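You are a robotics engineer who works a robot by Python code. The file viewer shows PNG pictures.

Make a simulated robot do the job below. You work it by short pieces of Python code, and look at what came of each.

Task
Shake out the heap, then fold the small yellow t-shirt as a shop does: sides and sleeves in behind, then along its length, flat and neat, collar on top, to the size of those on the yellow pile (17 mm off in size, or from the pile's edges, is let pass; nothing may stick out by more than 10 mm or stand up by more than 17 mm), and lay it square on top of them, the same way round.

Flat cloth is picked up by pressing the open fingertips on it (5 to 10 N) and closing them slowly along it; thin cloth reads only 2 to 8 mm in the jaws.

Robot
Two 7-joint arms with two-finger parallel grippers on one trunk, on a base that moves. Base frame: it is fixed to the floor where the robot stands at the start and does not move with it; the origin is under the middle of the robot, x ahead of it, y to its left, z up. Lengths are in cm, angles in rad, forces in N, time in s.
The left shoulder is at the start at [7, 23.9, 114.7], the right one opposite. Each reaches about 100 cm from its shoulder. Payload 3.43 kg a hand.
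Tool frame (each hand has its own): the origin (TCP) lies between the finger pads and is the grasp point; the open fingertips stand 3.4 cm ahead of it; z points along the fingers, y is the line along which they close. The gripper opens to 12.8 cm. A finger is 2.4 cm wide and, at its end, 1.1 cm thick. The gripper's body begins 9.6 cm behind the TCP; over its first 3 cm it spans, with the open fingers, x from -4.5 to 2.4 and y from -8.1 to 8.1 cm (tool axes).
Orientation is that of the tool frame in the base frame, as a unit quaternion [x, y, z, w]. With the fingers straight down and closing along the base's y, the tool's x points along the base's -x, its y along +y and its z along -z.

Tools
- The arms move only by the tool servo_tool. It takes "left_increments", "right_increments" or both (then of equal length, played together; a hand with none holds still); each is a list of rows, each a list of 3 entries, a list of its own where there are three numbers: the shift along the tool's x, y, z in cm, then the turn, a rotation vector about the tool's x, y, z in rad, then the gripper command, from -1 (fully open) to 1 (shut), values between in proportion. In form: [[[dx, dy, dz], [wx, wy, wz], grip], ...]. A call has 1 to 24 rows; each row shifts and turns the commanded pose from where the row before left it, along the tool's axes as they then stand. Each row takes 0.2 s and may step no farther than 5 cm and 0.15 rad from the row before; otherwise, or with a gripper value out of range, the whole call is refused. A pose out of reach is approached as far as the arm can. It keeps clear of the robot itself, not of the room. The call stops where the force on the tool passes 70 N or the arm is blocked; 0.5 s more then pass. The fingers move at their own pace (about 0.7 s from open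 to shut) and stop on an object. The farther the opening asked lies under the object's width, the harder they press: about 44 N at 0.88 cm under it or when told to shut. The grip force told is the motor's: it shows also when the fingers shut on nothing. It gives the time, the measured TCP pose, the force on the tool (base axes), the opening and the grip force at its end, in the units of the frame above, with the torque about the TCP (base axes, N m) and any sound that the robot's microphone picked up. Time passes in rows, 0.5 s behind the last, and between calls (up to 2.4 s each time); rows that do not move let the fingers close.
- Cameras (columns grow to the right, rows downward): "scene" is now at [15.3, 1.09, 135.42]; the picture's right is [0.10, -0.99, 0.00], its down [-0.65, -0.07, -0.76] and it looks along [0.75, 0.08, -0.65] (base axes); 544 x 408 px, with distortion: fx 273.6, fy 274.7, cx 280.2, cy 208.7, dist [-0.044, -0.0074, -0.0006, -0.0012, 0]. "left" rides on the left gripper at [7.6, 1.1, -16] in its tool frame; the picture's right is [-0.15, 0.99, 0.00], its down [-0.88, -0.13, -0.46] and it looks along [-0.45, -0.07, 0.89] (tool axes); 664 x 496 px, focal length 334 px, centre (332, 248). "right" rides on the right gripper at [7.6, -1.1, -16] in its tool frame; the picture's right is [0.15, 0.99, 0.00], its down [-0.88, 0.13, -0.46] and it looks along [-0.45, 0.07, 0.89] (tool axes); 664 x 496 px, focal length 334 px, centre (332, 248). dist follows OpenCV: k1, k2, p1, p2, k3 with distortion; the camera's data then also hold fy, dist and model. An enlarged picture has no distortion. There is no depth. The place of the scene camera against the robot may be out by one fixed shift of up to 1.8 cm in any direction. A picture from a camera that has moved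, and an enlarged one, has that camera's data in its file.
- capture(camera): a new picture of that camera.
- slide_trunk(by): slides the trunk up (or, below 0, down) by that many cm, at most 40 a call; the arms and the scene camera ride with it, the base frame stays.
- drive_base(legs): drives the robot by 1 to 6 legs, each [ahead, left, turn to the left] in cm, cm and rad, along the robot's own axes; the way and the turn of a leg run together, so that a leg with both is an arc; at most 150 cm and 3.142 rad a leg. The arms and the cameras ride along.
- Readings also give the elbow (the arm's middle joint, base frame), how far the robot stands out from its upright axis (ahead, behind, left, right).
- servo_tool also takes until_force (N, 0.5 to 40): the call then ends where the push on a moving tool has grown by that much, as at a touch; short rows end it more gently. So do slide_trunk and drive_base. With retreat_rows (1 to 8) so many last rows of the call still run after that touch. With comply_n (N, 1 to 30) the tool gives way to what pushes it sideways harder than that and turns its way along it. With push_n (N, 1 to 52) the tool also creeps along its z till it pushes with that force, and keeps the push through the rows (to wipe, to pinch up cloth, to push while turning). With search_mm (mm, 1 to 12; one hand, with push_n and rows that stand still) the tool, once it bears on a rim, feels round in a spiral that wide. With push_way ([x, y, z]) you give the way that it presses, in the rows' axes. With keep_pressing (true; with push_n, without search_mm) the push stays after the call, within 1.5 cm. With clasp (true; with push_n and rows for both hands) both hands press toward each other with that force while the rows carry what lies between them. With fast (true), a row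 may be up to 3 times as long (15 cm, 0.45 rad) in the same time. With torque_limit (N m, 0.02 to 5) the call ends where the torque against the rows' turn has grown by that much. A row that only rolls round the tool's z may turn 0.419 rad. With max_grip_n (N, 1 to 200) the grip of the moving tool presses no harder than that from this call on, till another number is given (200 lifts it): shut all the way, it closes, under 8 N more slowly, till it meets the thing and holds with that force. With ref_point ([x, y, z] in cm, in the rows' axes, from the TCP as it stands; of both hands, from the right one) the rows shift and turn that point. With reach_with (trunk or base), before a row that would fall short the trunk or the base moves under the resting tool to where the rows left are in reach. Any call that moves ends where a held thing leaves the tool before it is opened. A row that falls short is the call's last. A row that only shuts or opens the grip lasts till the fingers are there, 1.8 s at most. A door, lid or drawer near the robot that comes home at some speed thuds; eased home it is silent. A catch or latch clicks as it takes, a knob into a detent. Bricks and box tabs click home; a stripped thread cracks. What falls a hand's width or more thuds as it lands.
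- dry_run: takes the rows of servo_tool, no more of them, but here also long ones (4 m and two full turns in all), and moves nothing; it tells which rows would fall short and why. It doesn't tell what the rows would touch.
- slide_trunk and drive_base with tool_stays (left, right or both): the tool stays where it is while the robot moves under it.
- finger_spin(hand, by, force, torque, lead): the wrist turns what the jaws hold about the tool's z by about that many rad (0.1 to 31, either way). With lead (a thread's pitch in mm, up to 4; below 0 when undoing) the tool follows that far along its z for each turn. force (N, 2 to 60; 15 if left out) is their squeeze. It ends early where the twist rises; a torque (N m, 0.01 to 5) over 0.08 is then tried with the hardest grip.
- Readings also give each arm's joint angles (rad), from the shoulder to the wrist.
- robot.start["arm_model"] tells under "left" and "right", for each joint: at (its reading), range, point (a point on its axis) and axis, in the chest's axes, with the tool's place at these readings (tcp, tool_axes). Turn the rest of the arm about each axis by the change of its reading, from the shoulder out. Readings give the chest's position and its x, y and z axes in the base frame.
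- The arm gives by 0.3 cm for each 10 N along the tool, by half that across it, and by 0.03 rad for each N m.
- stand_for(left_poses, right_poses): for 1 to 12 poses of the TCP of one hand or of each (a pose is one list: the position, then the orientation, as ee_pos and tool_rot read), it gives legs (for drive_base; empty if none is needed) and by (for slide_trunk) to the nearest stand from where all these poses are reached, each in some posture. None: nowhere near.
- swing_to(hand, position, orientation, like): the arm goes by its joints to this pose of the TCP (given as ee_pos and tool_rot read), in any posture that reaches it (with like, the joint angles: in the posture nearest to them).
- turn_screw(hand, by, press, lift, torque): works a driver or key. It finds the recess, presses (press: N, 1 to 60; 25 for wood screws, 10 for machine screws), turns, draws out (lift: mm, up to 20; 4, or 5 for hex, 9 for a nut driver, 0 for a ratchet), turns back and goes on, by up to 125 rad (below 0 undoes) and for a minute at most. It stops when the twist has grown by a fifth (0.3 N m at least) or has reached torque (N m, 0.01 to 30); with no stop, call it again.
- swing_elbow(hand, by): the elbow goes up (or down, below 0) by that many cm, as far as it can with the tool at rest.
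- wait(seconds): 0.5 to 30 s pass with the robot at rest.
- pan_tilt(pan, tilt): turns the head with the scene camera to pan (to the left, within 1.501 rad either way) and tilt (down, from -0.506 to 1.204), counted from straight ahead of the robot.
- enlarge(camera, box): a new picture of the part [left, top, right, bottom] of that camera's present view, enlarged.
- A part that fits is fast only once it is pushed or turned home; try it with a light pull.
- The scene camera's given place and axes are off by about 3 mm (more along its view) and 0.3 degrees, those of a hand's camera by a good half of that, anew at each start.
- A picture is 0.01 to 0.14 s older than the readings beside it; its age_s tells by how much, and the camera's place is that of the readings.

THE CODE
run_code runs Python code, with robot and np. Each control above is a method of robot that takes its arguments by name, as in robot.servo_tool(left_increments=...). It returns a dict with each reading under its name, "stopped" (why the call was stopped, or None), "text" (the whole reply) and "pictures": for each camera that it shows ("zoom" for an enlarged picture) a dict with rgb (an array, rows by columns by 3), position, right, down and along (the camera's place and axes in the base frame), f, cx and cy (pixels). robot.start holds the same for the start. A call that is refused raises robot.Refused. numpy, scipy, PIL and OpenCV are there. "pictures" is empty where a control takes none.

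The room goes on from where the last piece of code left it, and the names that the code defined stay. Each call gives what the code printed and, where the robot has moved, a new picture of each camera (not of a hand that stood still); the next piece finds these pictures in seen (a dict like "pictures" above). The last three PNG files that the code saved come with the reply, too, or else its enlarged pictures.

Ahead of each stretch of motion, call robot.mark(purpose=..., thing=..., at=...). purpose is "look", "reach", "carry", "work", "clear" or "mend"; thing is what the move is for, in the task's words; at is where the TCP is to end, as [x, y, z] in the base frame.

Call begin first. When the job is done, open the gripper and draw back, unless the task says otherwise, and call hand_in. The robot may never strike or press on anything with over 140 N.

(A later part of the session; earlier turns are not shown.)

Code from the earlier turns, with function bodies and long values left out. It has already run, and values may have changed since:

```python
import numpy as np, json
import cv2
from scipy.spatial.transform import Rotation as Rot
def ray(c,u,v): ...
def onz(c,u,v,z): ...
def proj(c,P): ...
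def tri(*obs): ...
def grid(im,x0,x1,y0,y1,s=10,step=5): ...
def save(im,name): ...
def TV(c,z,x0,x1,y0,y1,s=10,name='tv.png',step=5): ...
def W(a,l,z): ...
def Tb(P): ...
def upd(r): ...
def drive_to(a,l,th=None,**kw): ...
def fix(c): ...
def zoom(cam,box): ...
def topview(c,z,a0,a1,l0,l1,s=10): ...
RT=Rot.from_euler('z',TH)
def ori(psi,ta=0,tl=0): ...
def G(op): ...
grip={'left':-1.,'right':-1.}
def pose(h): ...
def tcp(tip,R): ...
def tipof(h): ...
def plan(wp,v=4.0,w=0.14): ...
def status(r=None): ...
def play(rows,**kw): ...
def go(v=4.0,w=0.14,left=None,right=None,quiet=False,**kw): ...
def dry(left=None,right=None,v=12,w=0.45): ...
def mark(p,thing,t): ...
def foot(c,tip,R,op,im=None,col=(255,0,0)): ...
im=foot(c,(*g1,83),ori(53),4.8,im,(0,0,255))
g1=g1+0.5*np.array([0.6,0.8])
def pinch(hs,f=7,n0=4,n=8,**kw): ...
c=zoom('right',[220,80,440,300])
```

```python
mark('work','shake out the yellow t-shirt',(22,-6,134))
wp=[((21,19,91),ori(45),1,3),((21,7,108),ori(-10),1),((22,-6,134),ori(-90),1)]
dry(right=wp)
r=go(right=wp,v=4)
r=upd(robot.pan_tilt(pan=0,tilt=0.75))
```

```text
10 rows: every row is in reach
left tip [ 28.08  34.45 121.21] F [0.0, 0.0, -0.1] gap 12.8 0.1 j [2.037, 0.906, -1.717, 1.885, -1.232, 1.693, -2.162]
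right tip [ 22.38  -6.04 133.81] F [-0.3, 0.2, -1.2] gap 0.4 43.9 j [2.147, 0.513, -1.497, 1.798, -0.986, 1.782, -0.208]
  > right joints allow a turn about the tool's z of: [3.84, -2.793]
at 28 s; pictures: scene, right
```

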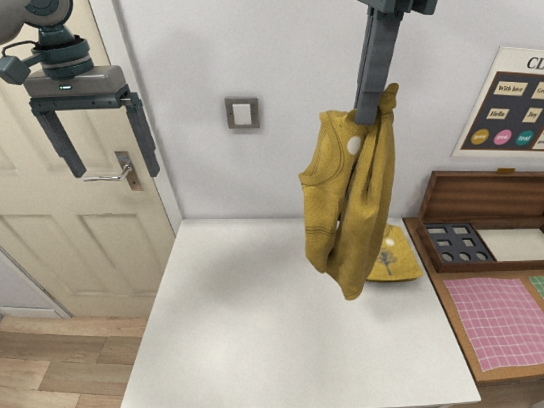

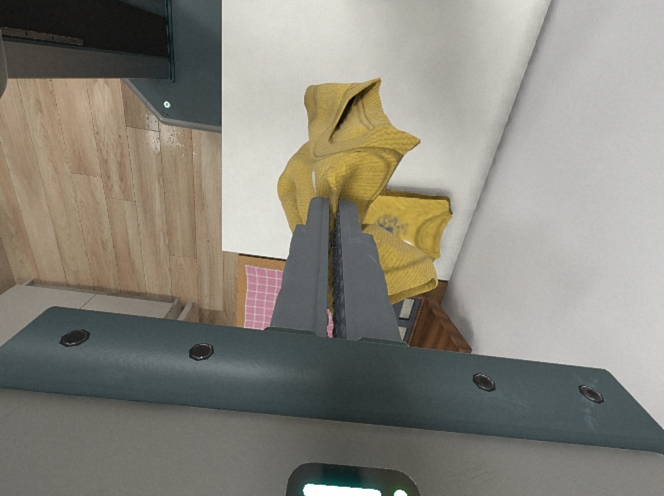

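```python
b1=zoom('scene',[215,75,455,305]); b2=zoom('scene',[275,95,405,245]); b3=zoom('right',[240,60,460,225])
```

```text
at 30 s; pictures: 036_zoom.png, 037_zoom.png, 038_zoom.png
```

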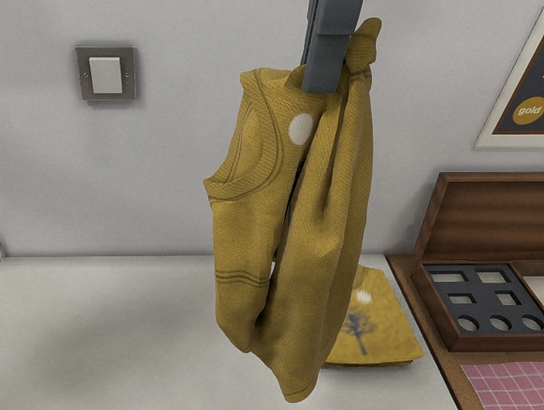

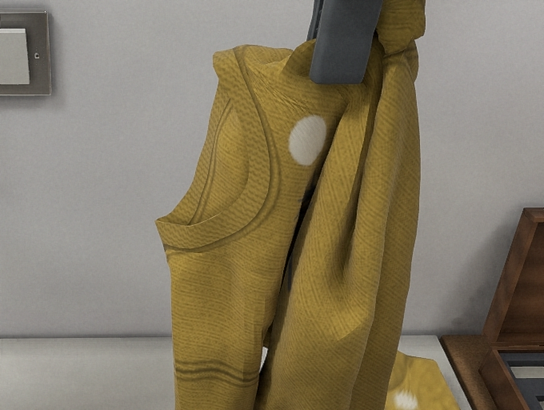

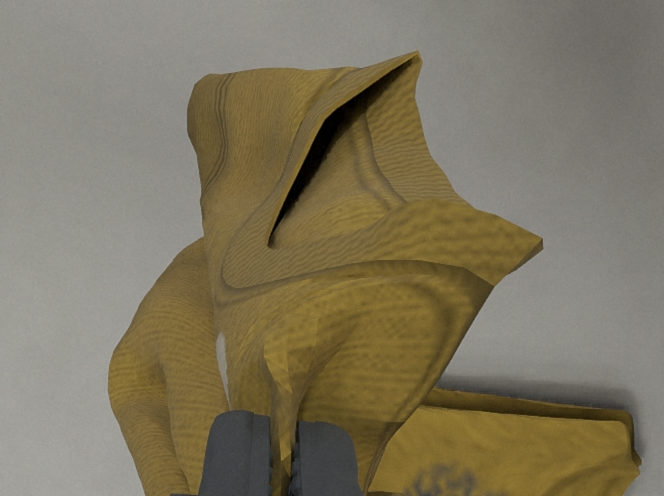

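```python
for n,o in {'tip2':((b2,157,220),(b3,418,52)),'junc2':((b2,167,250),(b3,362,68)),'arm2':((b2,175,372),(b3,232,74)),'arm2in':((b2,258,380),(b3,203,190)),'tip1':((b2,215,55),(b3,542,243)),'colfront':((b2,268,170),(b3,240,270)),'logo':((b2,308,140),(b3,222,365))}.items():
    X,e=tri(*o);print(n,Tb(X),e)
print(Tb(b2['position']),Tb(b3['position']))
b4=zoom('scene',[350,70,420,140]);b5=zoom('scene',[290,200,400,305])
```

```text
tip2 [ 24.9    1.92 123.26] [0.24, 0.24]
junc2 [ 23.59   1.31 121.93] [0.25, 0.25]
arm2 [ 19.72   0.56 114.96] [0.16, 0.16]
arm2in [ 19.06  -3.99 114.95] [0.85, 0.85]
tip1 [ 26.88  -1.04 132.92] [0.12, 0.12]
colfront [ 21.06  -3.35 129.23] [0.33, 0.33]
logo [ 20.96  -5.12 131.03] [0.31, 0.31]
[-12.23   4.92 150.41] [ 21.46   1.53 153.17]
at 30 s; pictures: 039_zoom.png, 040_zoom.png
```

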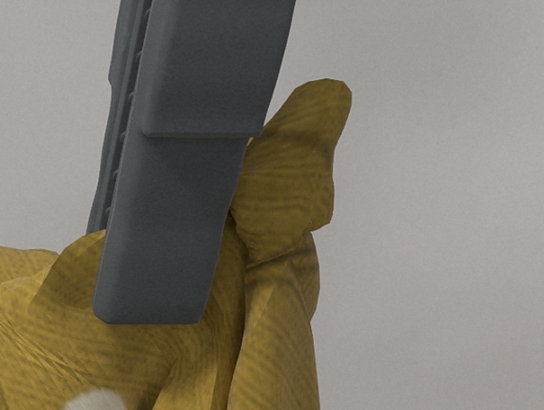

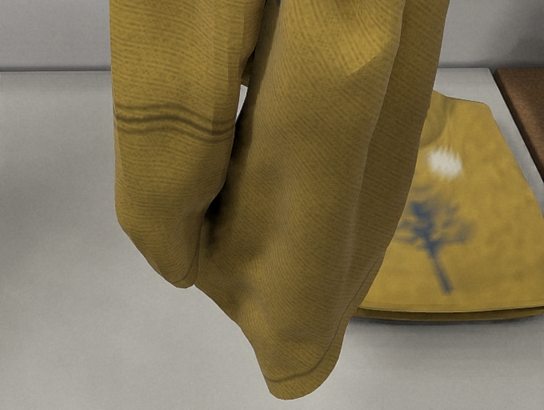

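```python
RL=ori(90,0,-85)
RL2=RT*Rot.from_euler('y',np.radians(15))*RT.inv()*RL
print(RT.inv().apply(RL2.as_matrix().T))
wp=[((21.2,8,117.8),RL2,G(7))]
mark('reach','second shoulder of the yellow t-shirt',(21,1,115))
dry(left=wp+[((21.2,-1.7,117.5),RL2,G(7))])
```

```text
[[ 0.26 -0.09  0.96]
 [-0.97  0.    0.26]
 [-0.02 -1.   -0.08]]
6 rows: every row is in reach
at 30 s; pictures: scene
```

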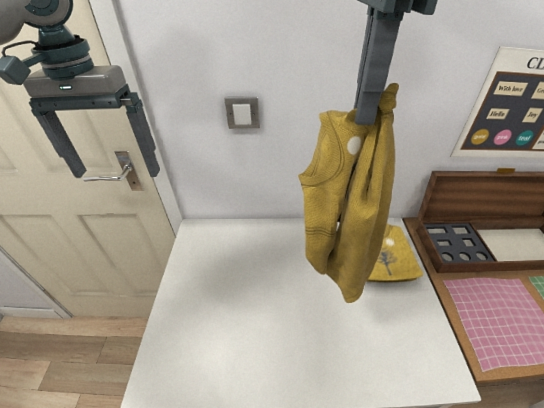

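```python
r=go(left=wp,v=4)
c1=zoom('scene',[255,95,415,265]);c2=zoom('left',[200,40,470,300])
im=foot(c2,(21.2,-1.7,117.5),RL2,7);save(im,'o.png');save(foot(c1,(21.2,-1.7,117.5),RL2,7),'o2.png')
```

```text
left tip [ 21.08   7.94 117.86] F [-2.9, 1.6, 2.9] gap 7.0 0.0 j [1.365, 1.033, -1.623, 2.159, -0.14, 0.445, -1.442]
right tip [ 22.33  -6.03 133.79] F [0.7, -0.3, -0.6] gap 0.4 44.0 j [2.157, 0.513, -1.51, 1.798, -0.981, 1.773, -0.213]
  > left joints allow a turn about the tool's z of: [2.618, -5.411]
at 35 s; pictures: scene, left, o.png, o2.png
```

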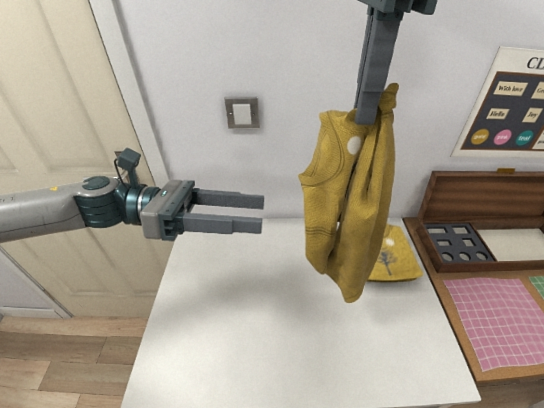

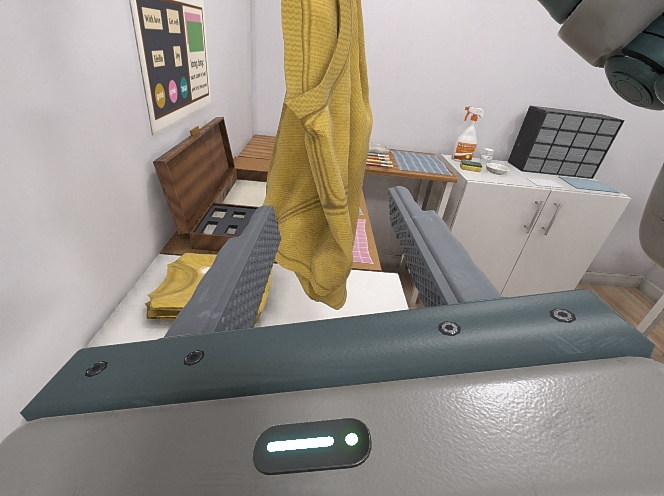

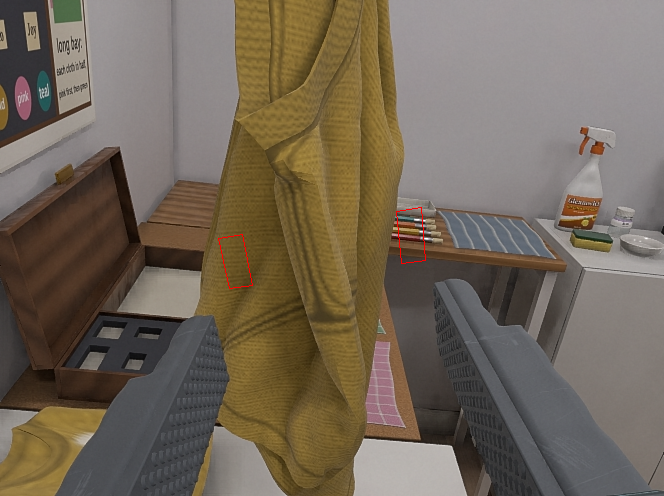

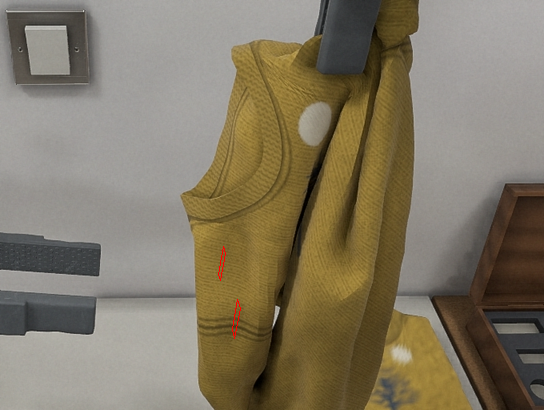

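```python
for n,o in {'tip2':((c1,181,195),(c2,238,116)),'junc2':((c1,192,226),(c2,282,160)),'arm2':((c1,198,326),(c2,332,320))}.items():
    X,e=tri(*o);print(n,Tb(X),e)
```

```text
tip2 [ 24.88   1.76 123.21] [0.03, 0.03]
junc2 [ 23.23   1.   121.73] [0.01, 0.01]
arm2 [ 20.34   0.28 114.77] [0.2, 0.2]
at 35 s; pictures: none, as the robot has not moved
```

```python
r=go(left=[((21.3,1.5,117.0),None,G(6)),((21.3,-1.8,116.8),None,G(5.5),2),(None,None,1,5),(None,None,1,1)],v=3)
c2=zoom('left',[200,80,470,300]);c1=zoom('scene',[255,95,415,265])
```

```text
left tip [ 21.25  -1.82 116.82] F [-3.1, 2.0, 2.7] gap 0.29 12.0 j [1.36, 0.803, -1.642, 2.15, -0.187, 0.227, -1.396]
right tip [ 22.34  -6.09 133.79] F [-0.1, -0.3, -0.7] gap 0.4 44.3 j [2.157, 0.513, -1.51, 1.799, -0.981, 1.773, -0.213]
  > left joints allow a turn about the tool's z of: [2.618, -5.76]
at 43 s; pictures: scene, left, 048_zoom.png, 049_zoom.png
```

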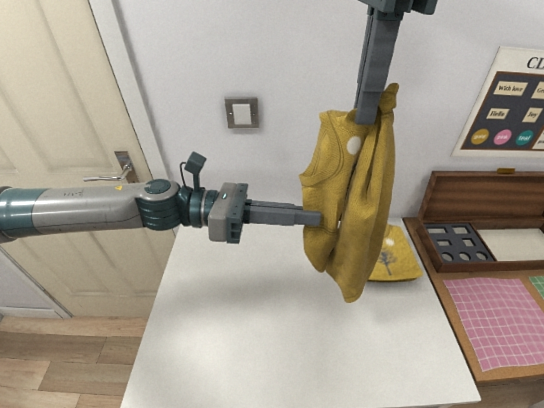

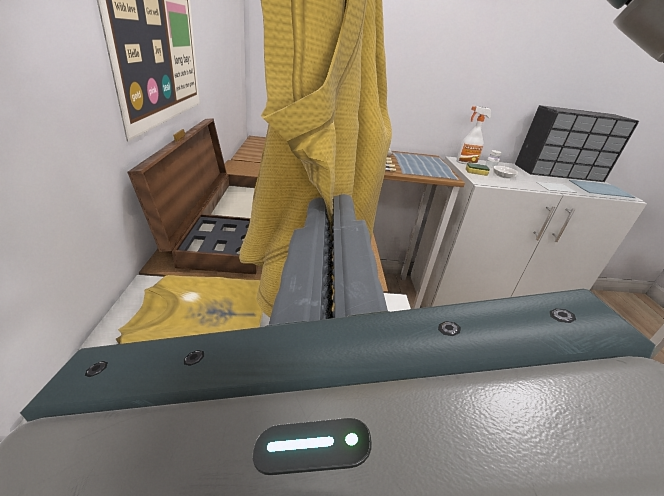

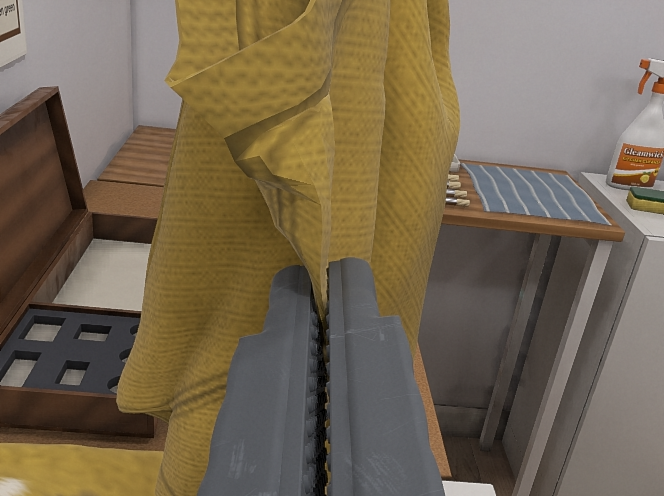

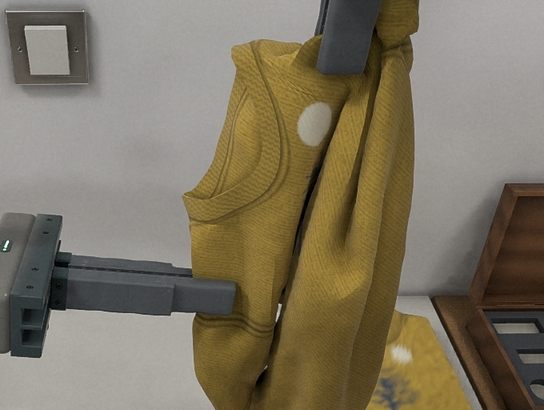

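```python
mark('work','shake out the yellow t-shirt',(22,15,131))
wl=[((21.6,8,120),ori(90,0,-50),1),((22,15,131),ori(90,0,-15),1)]
wr=[((22,-5.5,132.5),ori(-90,0,8),1),((22,-5,131),ori(-90,0,15),1)]
dry(left=wl,right=wr)
r=go(left=wl,right=wr,v=3)
c1=zoom('scene',[130,70,430,330])
```

```text
4 rows: every row is in reach
left tip [ 21.84  14.89 130.95] F [-0.6, -1.7, -0.7] gap 0.29 12.5 j [2.566, 0.576, -2.161, 1.939, -0.658, 1.161, -0.569]
right tip [ 22.06  -5.02 130.97] F [0.4, 3.4, -0.5] gap 0.4 44.2 j [2.049, 0.654, -1.443, 1.923, -1.004, 1.56, -0.208]
  > left joints allow a turn about the tool's z of: [2.793, -3.84]
  > right joints allow a turn about the tool's z of: [3.84, -2.967]
at 46 s; pictures: scene, right, left, 053_zoom.png
```

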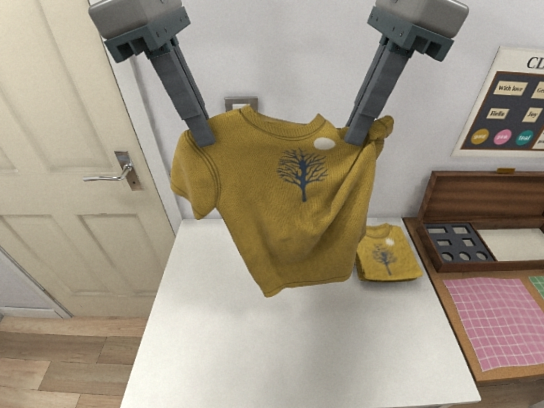

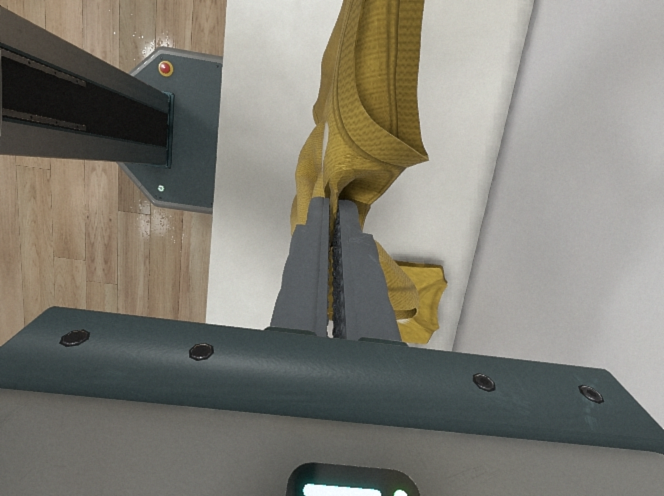

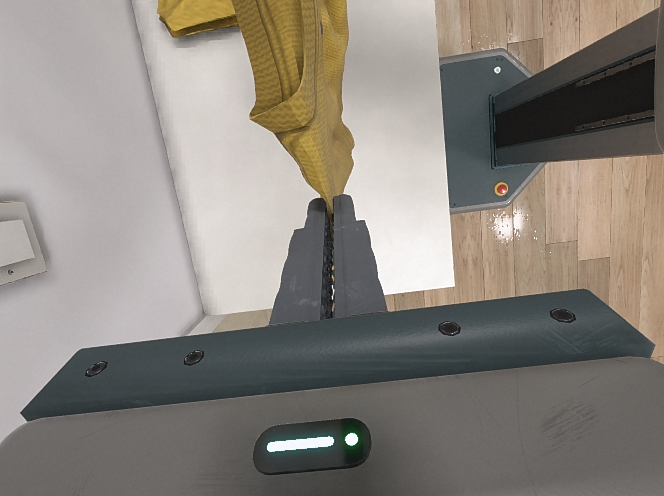

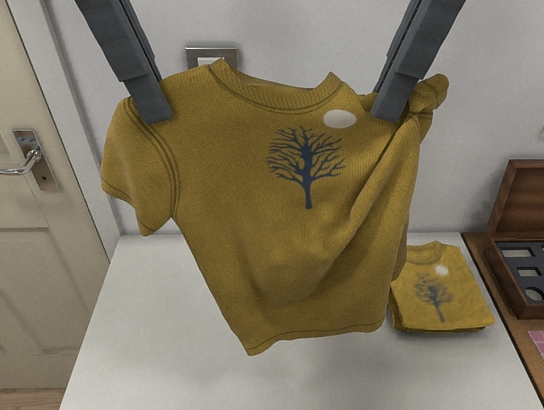

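```python
c1=zoom('scene',[320,100,420,200]);c2=zoom('right',[270,150,460,350]);c3=zoom('scene',[290,170,420,300])
print(grip)
```

```text
{'left': 1.0, 'right': 1.0}
at 48 s; pictures: 055_zoom.png, 056_zoom.png, 057_zoom.png
```

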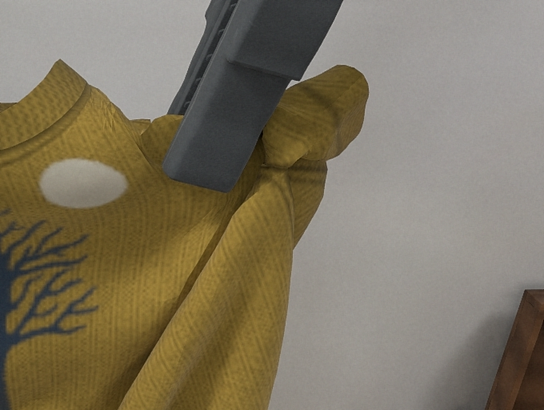

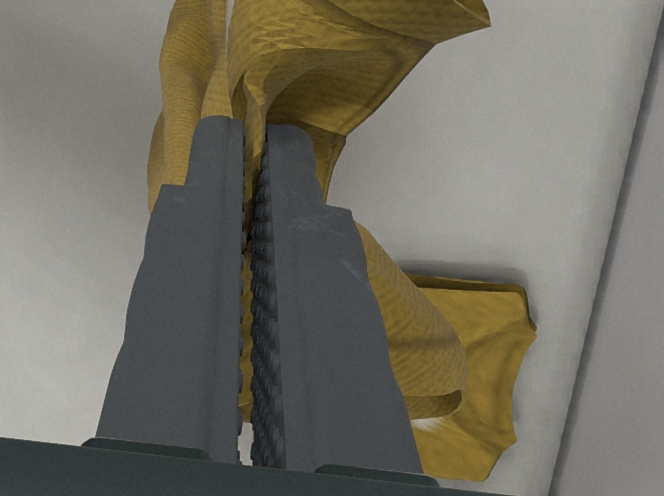

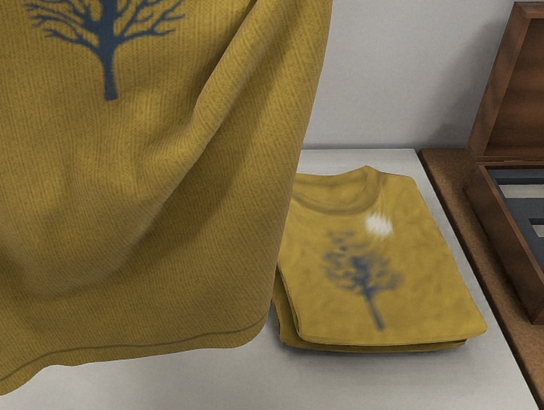

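```python
mark('mend','bunched sleeve of the yellow t-shirt',(21.2,-1,117.8))
RR2=RT*Rot.from_euler('y',np.radians(10))*RT.inv()*ori(-90,0,85)
wl=[((22,15,134),ori(90,0,0),1),(None,None,1,4),(None,None,1)]
wr=[((22,3,121),ori(-90,0,60),1),((21.8,3.5,119.5),ori(-90,0,72),G(7),4),((21.2,-1.5,117.8),RR2,G(7),3)]
dry(left=wl,right=wr)
r=go(left=wl,right=wr,v=3)
c1=zoom('scene',[130,70,380,320])
```

```text
9 rows: every row is in reach
left tip [ 22.03  15.15 134.02] F [-0.1, 0.4, -0.9] gap 0.29 12.5 j [2.587, 0.417, -2.115, 1.808, -0.693, 1.407, -0.517]
right tip [ 21.18  -1.42 117.73] F [9.4, 6.0, -3.4] gap 7.04 0.0 j [0.892, 1.026, -1.018, 2.135, -0.637, 0.637, -1.058]
  > left joints allow a turn about the tool's z of: [2.793, -3.84]
  > right joints allow a turn about the tool's z of: [5.411, -2.443]
at 52 s; pictures: scene, right, left, 060_zoom.png
```

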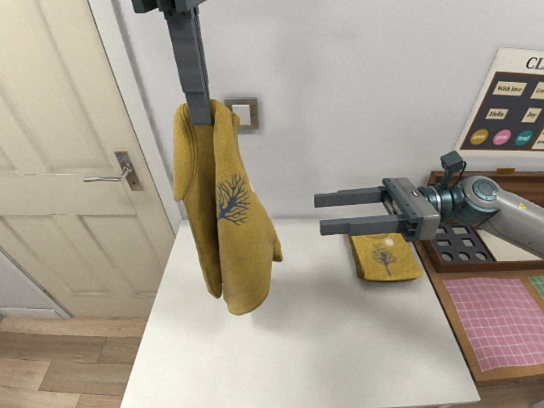

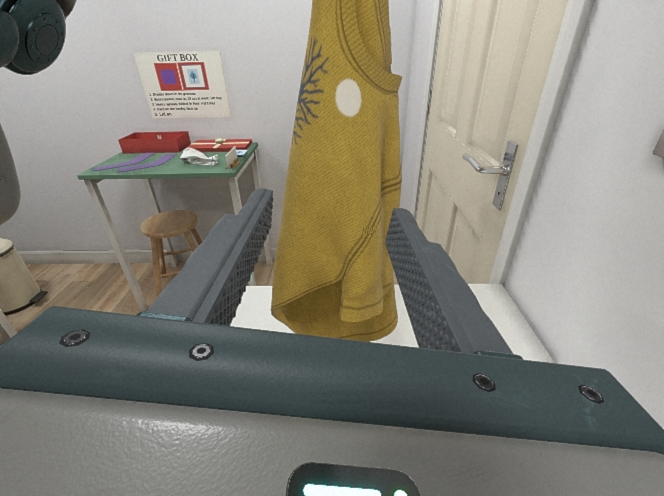

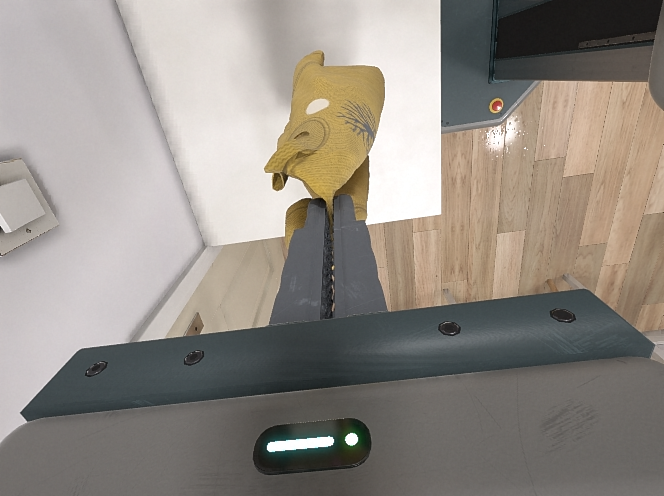

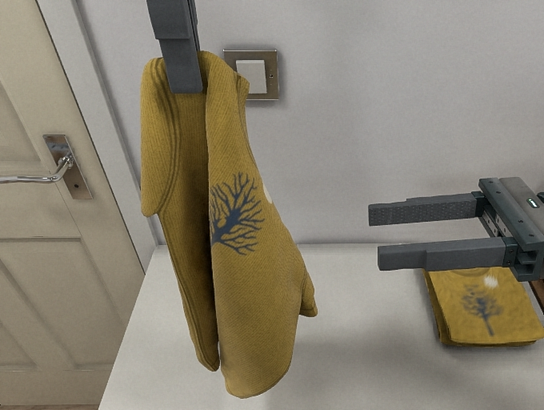

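```python
d1=zoom('right',[250,0,450,340]);d2=zoom('left',[230,35,420,260]);d3=zoom('scene',[165,90,305,320])
r=robot.capture(camera='right');print(r['text'])
```

```text
taken
at 54 s; pictures: 062_zoom.png, 063_zoom.png, 064_zoom.png
```

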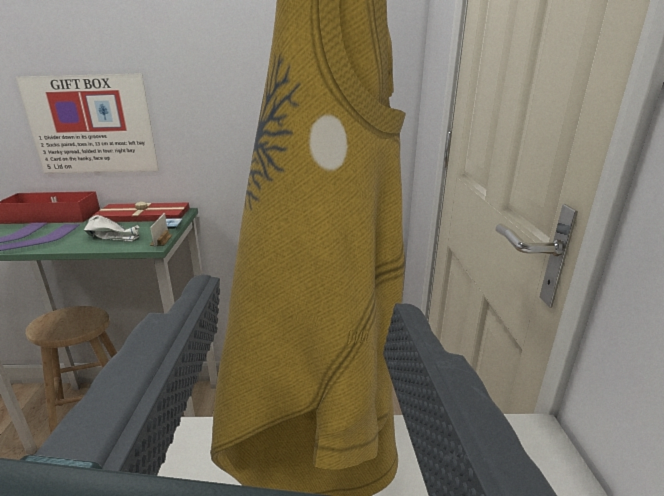

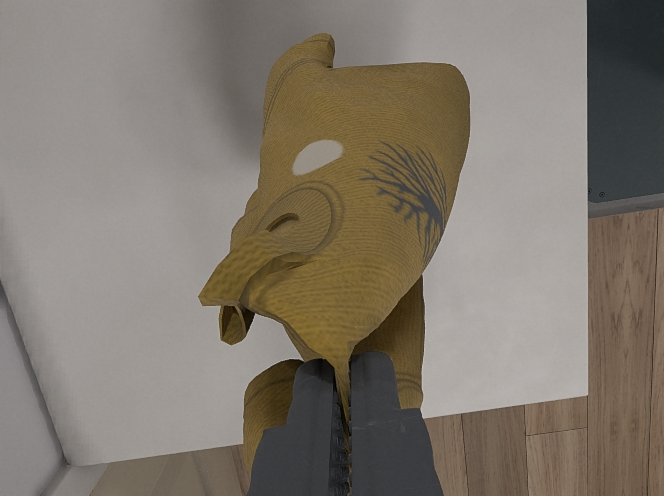

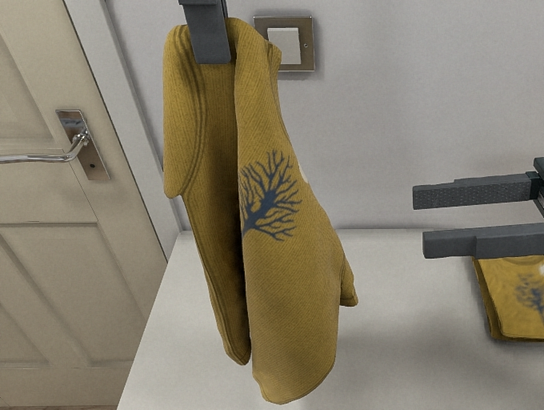

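```python
r=go(left=[((22,14,134),ori(-25),1)],w=0.14)
r=upd(robot.wait(seconds=1.0))
d1=zoom('right',[220,0,480,320]);d2=zoom('left',[200,35,460,260]);d3=zoom('scene',[145,90,325,320])
```

```text
left tip [ 22.01  14.01 134.01] F [-0.3, -0.1, -0.6] gap 0.31 12.3 j [2.265, 0.487, -1.649, 1.801, -0.923, 1.672, -2.255]
right tip [ 21.18  -1.43 117.73] F [9.2, 6.1, -3.7] gap 7.04 0.1 j [0.892, 1.028, -1.018, 2.136, -0.639, 0.637, -1.056]
  > left joints allow a turn about the tool's z of: [0.873, -5.934]
at 59 s; pictures: scene, left, 068_zoom.png, 069_zoom.png, 070_zoom.png
```

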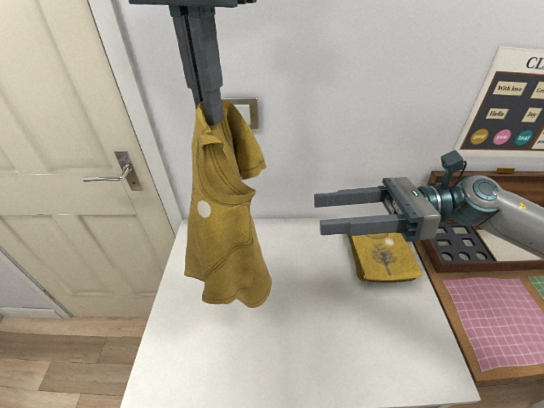

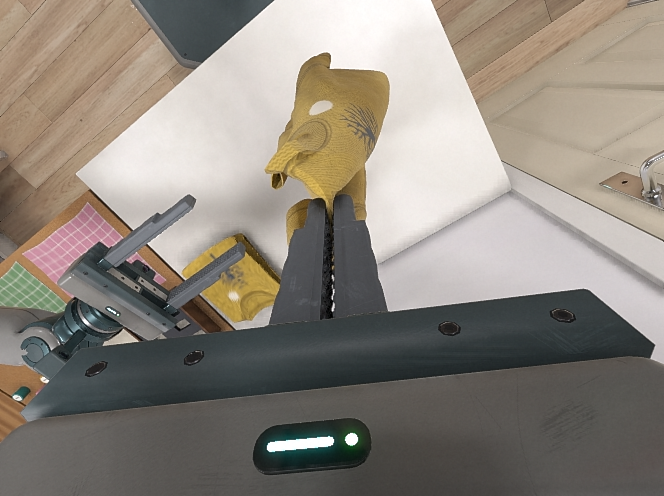

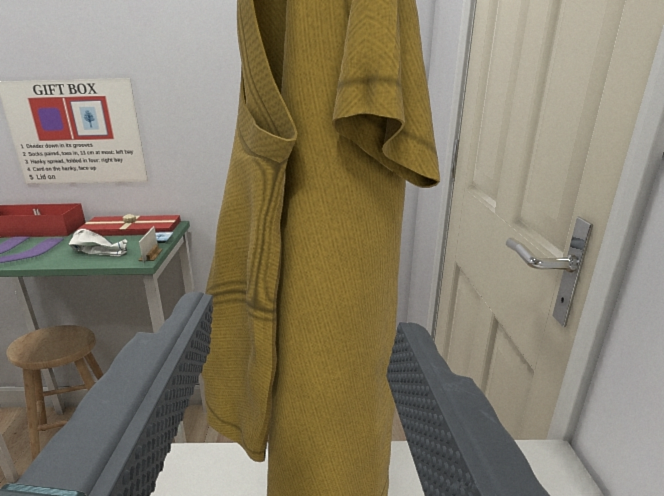

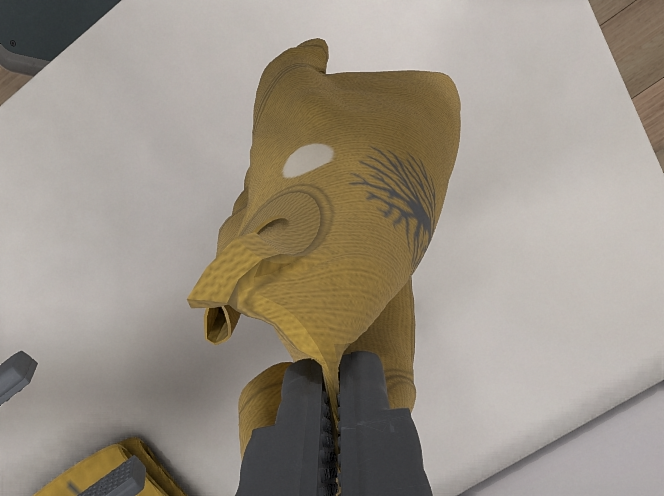

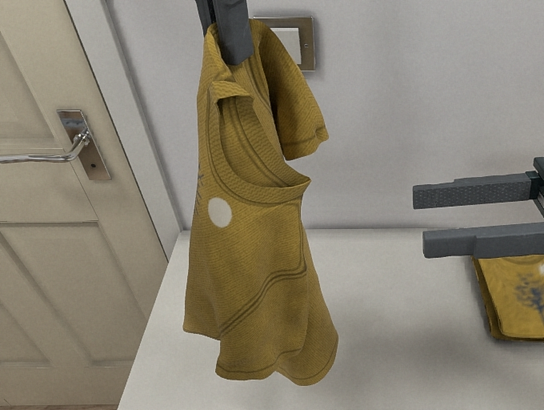

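```python
for n,o in {'tip':((d3,310,180),(d1,296,140)),'junc':((d3,302,200),(d1,268,162)),'arm':((d3,306,270),(d1,266,312)),'cuff':((d3,275,372),(d1,262,460)),'logo':((d3,219,212),(d2,308,160))}.items():
    X,e=tri(*o);print(n,Tb(X),e)
```

```text
tip [ 20.72   8.39 123.52] [0.18, 0.18]
junc [ 19.21   9.07 122.45] [0.15, 0.15]
arm [ 18.5    9.29 113.82] [0.18, 0.18]
cuff [16.54 14.08 97.72] [0.43, 0.43]
logo [ 17.05  15.91 122.82] [0.09, 0.09]
at 59 s; pictures: none, as the robot has not moved
```

```python
mark('reach','shoulder of the yellow t-shirt',(18.6,8.3,113))
RR3=RT*Rot.from_euler('y',np.radians(5))*RT.inv()*ori(-90,0,85)
r=go(right=[((18.7,7,116.9),RR3,G(5)),((18.6,11.7,116.5),None,G(5),3),(None,None,G(5),1),(None,None,1,1)],v=3)
d1=zoom('right',[220,60,450,300]);d3=zoom('scene',[165,110,325,280])
```

```text
left tip [ 22.02  14.05 134.01] F [-0.4, -0.1, -0.6] gap 0.31 13.1 j [2.265, 0.487, -1.648, 1.799, -0.923, 1.674, -2.255]
right tip [ 18.58  11.67 116.44] F [9.1, 6.0, -3.3] gap 0.27 44.0 j [1.155, 0.801, -1.414, 2.236, -1.023, 0.239, -0.778]
  > right joints allow a turn about the tool's z of: [6.109, -2.443]
at 62 s; pictures: scene, right, 073_zoom.png, 074_zoom.png
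```

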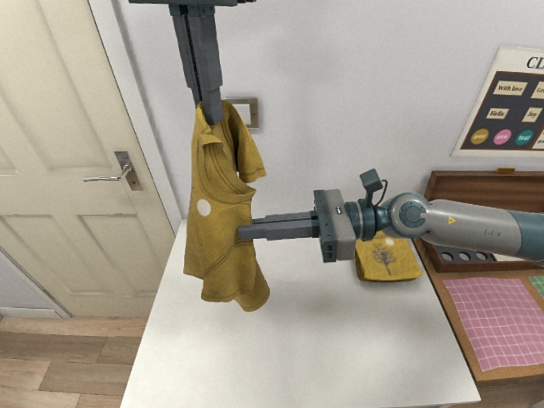

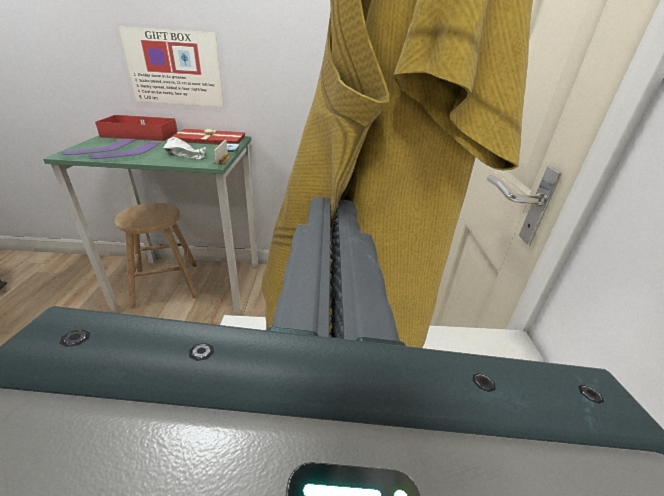

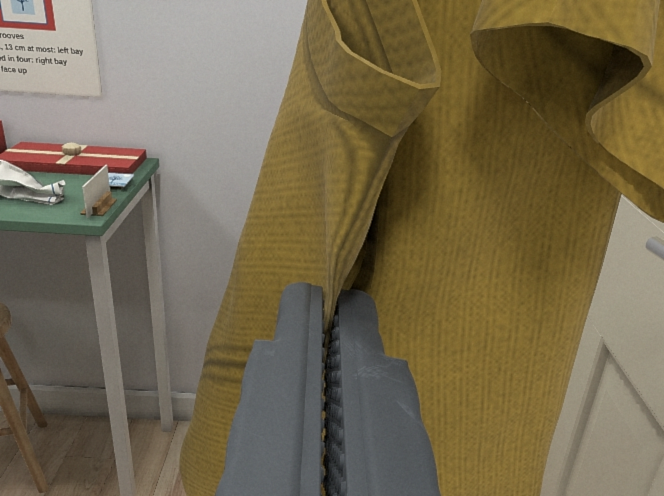

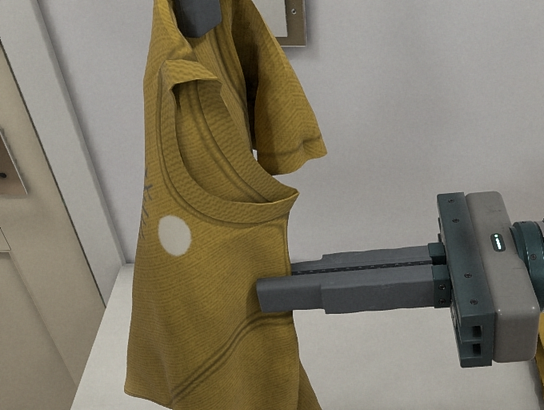

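```python
mark('work','shake out the yellow t-shirt',(22,-5,131))
wl=[((22,15,133),ori(45,0,-5),1),((22,15.2,131),ori(90,0,-15),1)]
wr=[((20.5,2,120.5),ori(-90,0,52),1),((22,-5.2,131),ori(-90,0,15),1)]
dry(left=wl,right=wr)
r=go(left=wl,right=wr,v=3)
c1=zoom('scene',[130,70,450,330])
```

```text
5 rows: every row is in reach
left tip [ 21.99  15.17 130.98] F [-0.6, -2.2, 0.1] gap 0.29 12.5 j [2.506, 0.609, -2.079, 1.93, -0.71, 1.213, -0.524]
right tip [ 21.81  -5.13 130.97] F [1.4, 3.6, -1.2] gap 0.27 44.5 j [2.22, 0.665, -1.67, 1.936, -0.916, 1.421, -0.295]
  > left joints allow a turn about the tool's z of: [2.793, -3.84]
  > right joints allow a turn about the tool's z of: [3.84, -2.967]
at 66 s; pictures: scene, right, left, 078_zoom.png
```

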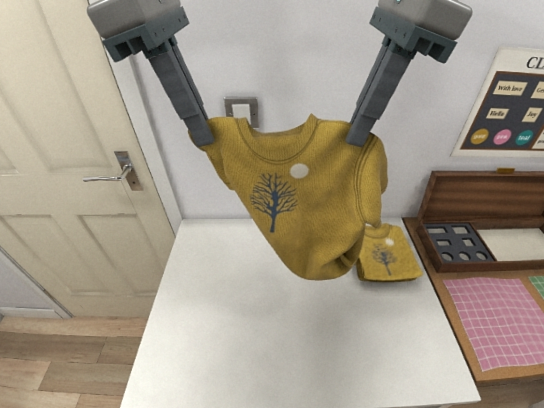

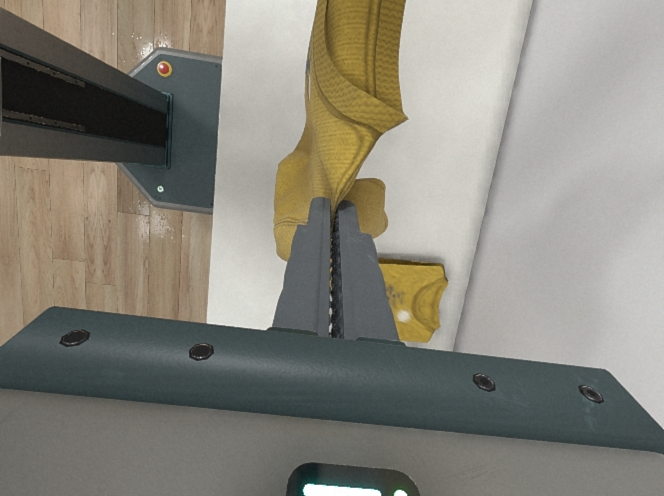

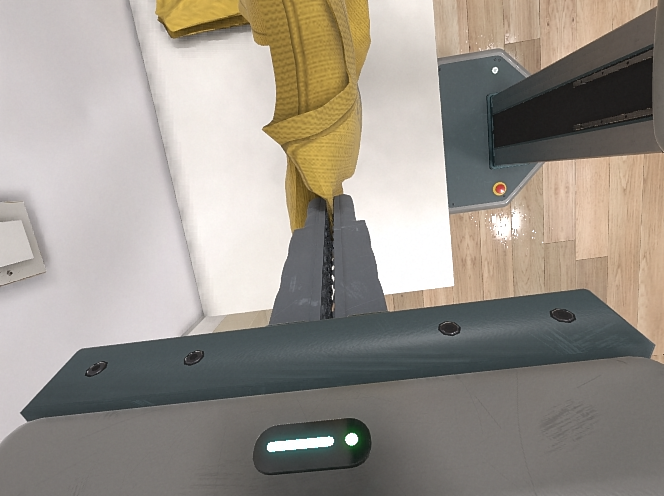

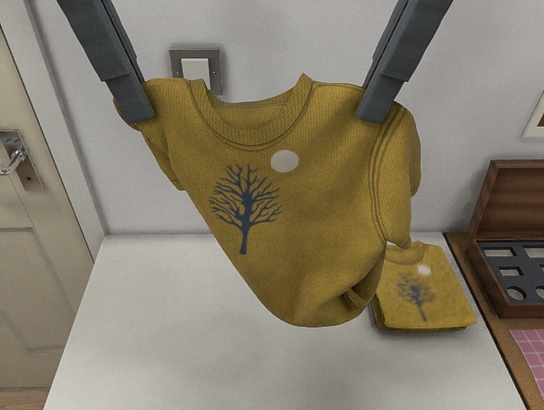

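```python
c1=zoom('scene',[290,100,420,290]);c2=zoom('right',[250,60,440,290]);c3=zoom('left',[220,0,420,250])
```

```text
at 69 s; pictures: 080_zoom.png, 081_zoom.png, 082_zoom.png
```

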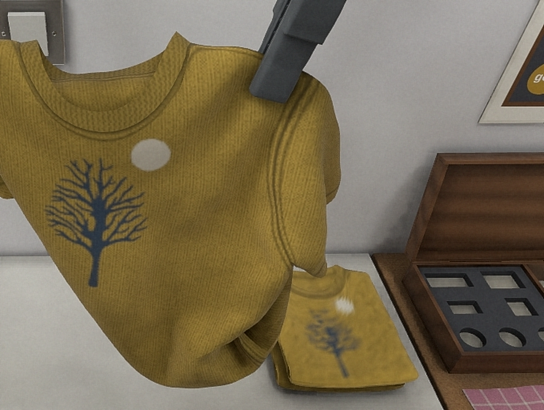

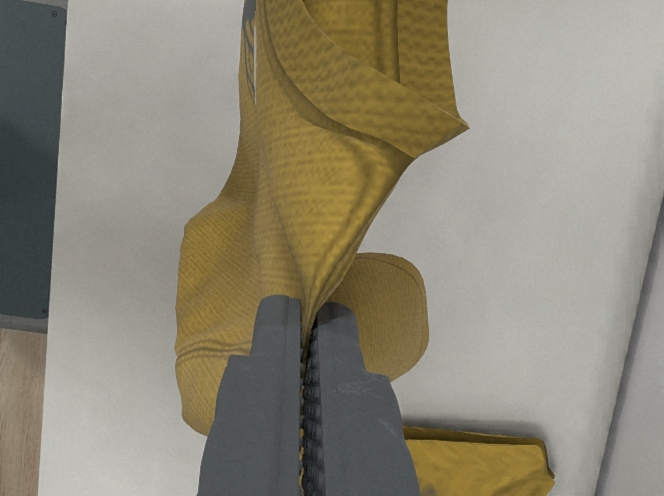

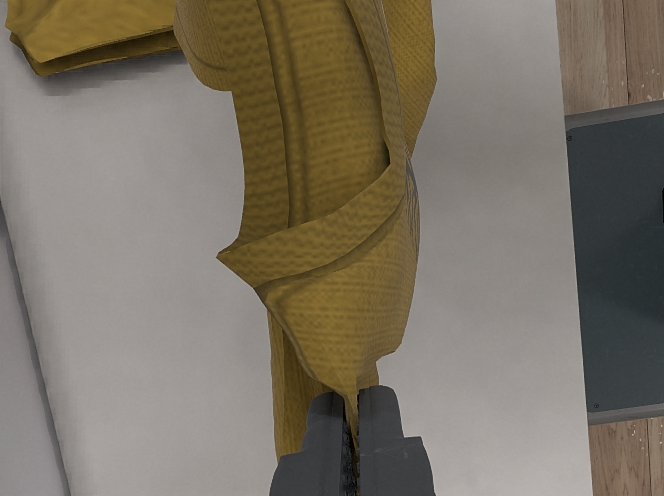

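```python
X,e=tri((c2,420,270),(c3,205,85));print(Tb(X),e)
r=go(left=[((22,16.3,131),None,1)],right=[((22,-6.3,131),None,1)],v=0.25,until_force=7)
c1=zoom('scene',[130,70,450,330])
```

```text
[ 28.76  -2.86 111.3 ] [0.13, 0.13]
left tip [ 21.92  16.1  131.03] F [0.6, -7.6, -0.2] gap 0.29 12.5 j [2.508, 0.635, -2.079, 1.937, -0.714, 1.222, -0.534]
right tip [ 22.05  -6.13 131.04] F [-0.5, 9.5, -1.4] gap 0.27 44.0 j [2.227, 0.688, -1.682, 1.932, -0.911, 1.424, -0.321]
  > left joints allow a turn about the tool's z of: [2.793, -3.84]
  > right joints allow a turn about the tool's z of: [3.84, -2.967]
at 71 s; pictures: scene, right, left, 084_zoom.png
```

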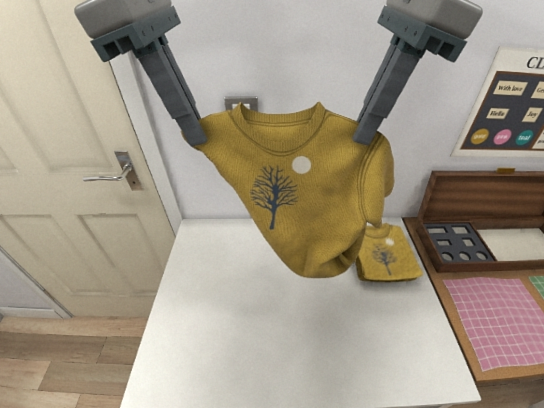

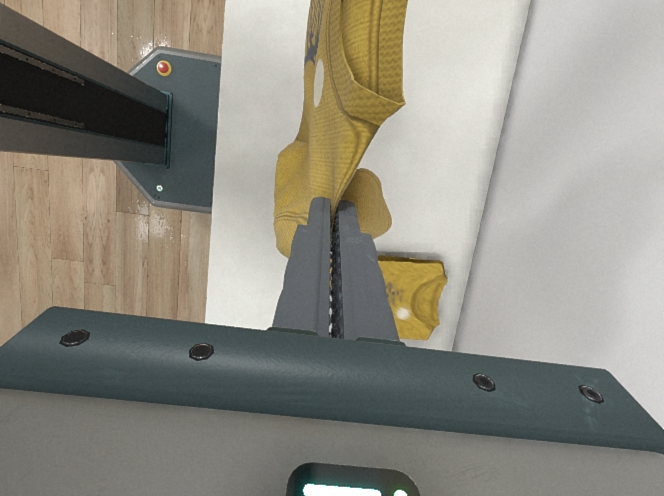

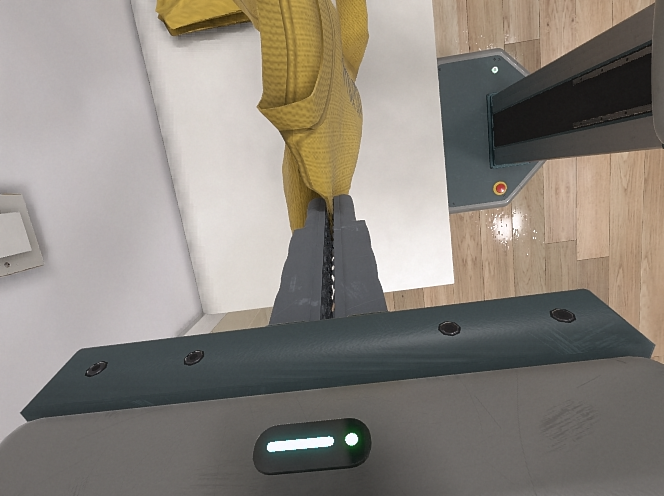

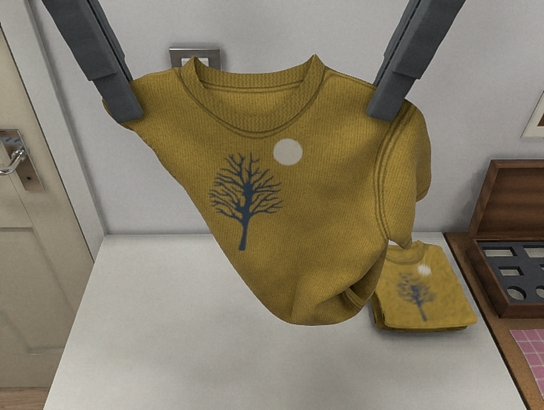

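```python
mark('mend','fold caught in the right jaws',(16,7.5,113.5))
wl=[((22,15,133),ori(45,0,-5),1),((22,14,134),ori(-25),1)]
wr=[((20,2.5,121),ori(-90,0,52),1),((16.2,10.6,117.2),RR3,1)]
r=go(left=wl,right=wr,v=3,quiet=True)
r=go(right=[(None,None,G(3),1),(None,None,None,3)])
d1=zoom('right',[220,60,450,300]);d3=zoom('scene',[165,110,325,320]);d2=zoom('left',[180,35,440,260])
```

```text
left tip [ 22.05  14.19 133.93] F [-0.2, -0.1, -0.6] gap 0.31 12.3 j [2.257, 0.485, -1.639, 1.801, -0.932, 1.688, -2.248]
right tip [ 16.23  10.24 117.1 ] F [10.4, 6.3, -3.2] gap 2.97 0.0 j [1.168, 0.855, -1.44, 2.314, -1.049, 0.201, -0.756]
  > right joints allow a turn about the tool's z of: [6.109, -2.618]
at 76 s; pictures: scene, right, left, 088_zoom.png, 089_zoom.png, 090_zoom.png
```

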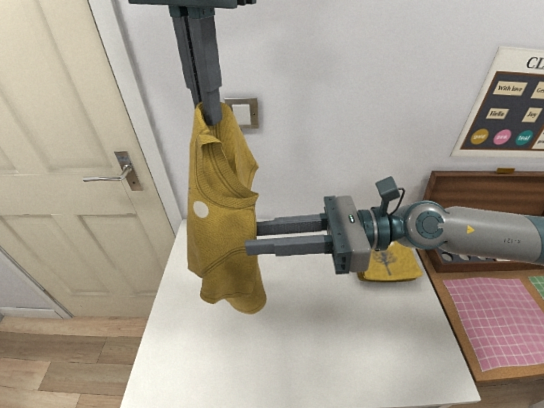

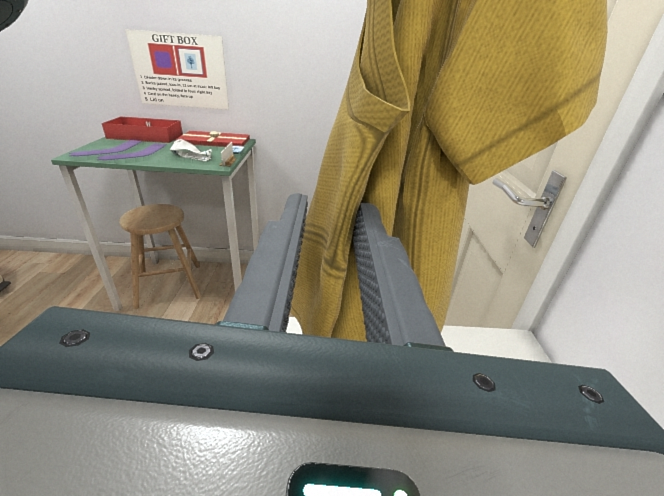

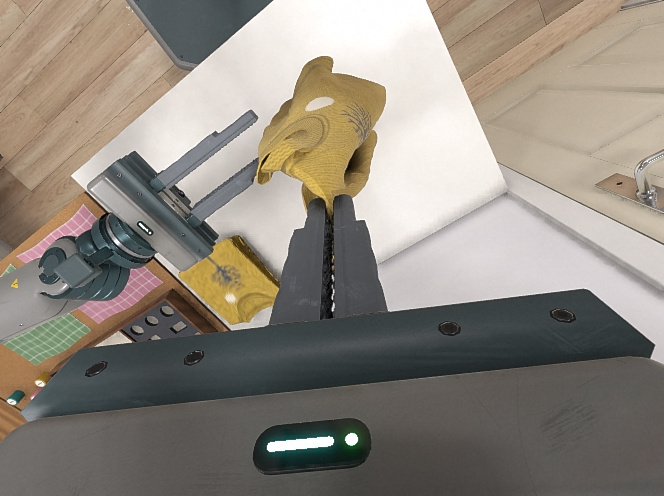

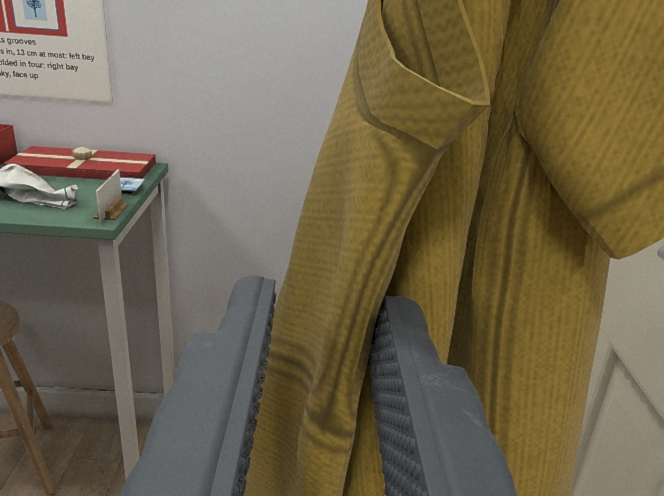

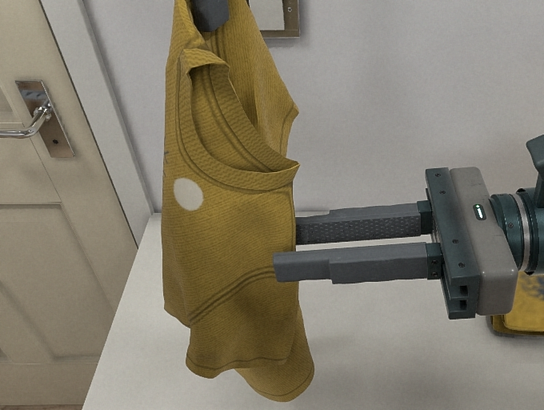

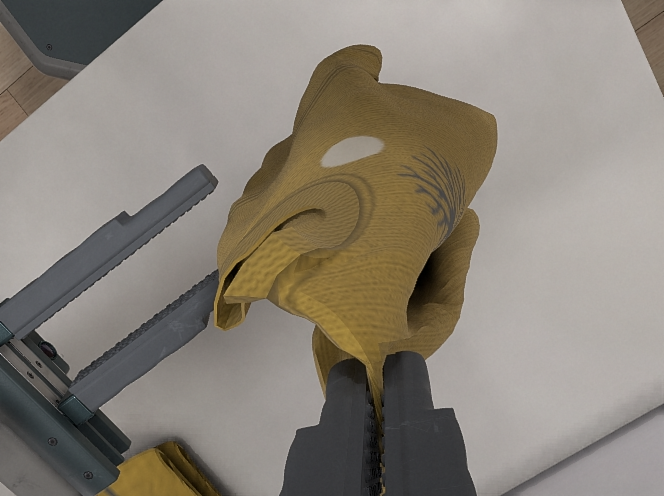

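```python
for n,o in {'junc':((d3,292,185),(d1,440,150)),'arm':((d3,297,272),(d1,335,430))}.items():
    X,e=tri(*o);print(n,Tb(X),e)
r=go(right=[((13.9,10.6,117.5),None,None,4),(None,None,None,2)])
d1b=zoom('right',[220,60,450,300]);d3b=zoom('scene',[165,110,325,320]);d2b=zoom('left',[180,35,440,260])
```

```text
junc [ 18.57   8.5  122.51] [0.2, 0.2]
arm [ 16.6    8.56 114.11] [0.25, 0.25]
left tip [ 22.04  14.18 133.93] F [-0.2, 0.0, -0.6] gap 0.31 12.5 j [2.257, 0.485, -1.639, 1.799, -0.932, 1.688, -2.248]
right tip [ 13.95  10.56 117.47] F [9.7, 6.7, -3.9] gap 2.97 0.0 j [1.283, 0.862, -1.595, 2.384, -1.122, 0.08, -0.675]
  > right joints allow a turn about the tool's z of: [6.283, -2.618]
at 80 s; pictures: scene, right, 093_zoom.png, 094_zoom.png, 095_zoom.png
```

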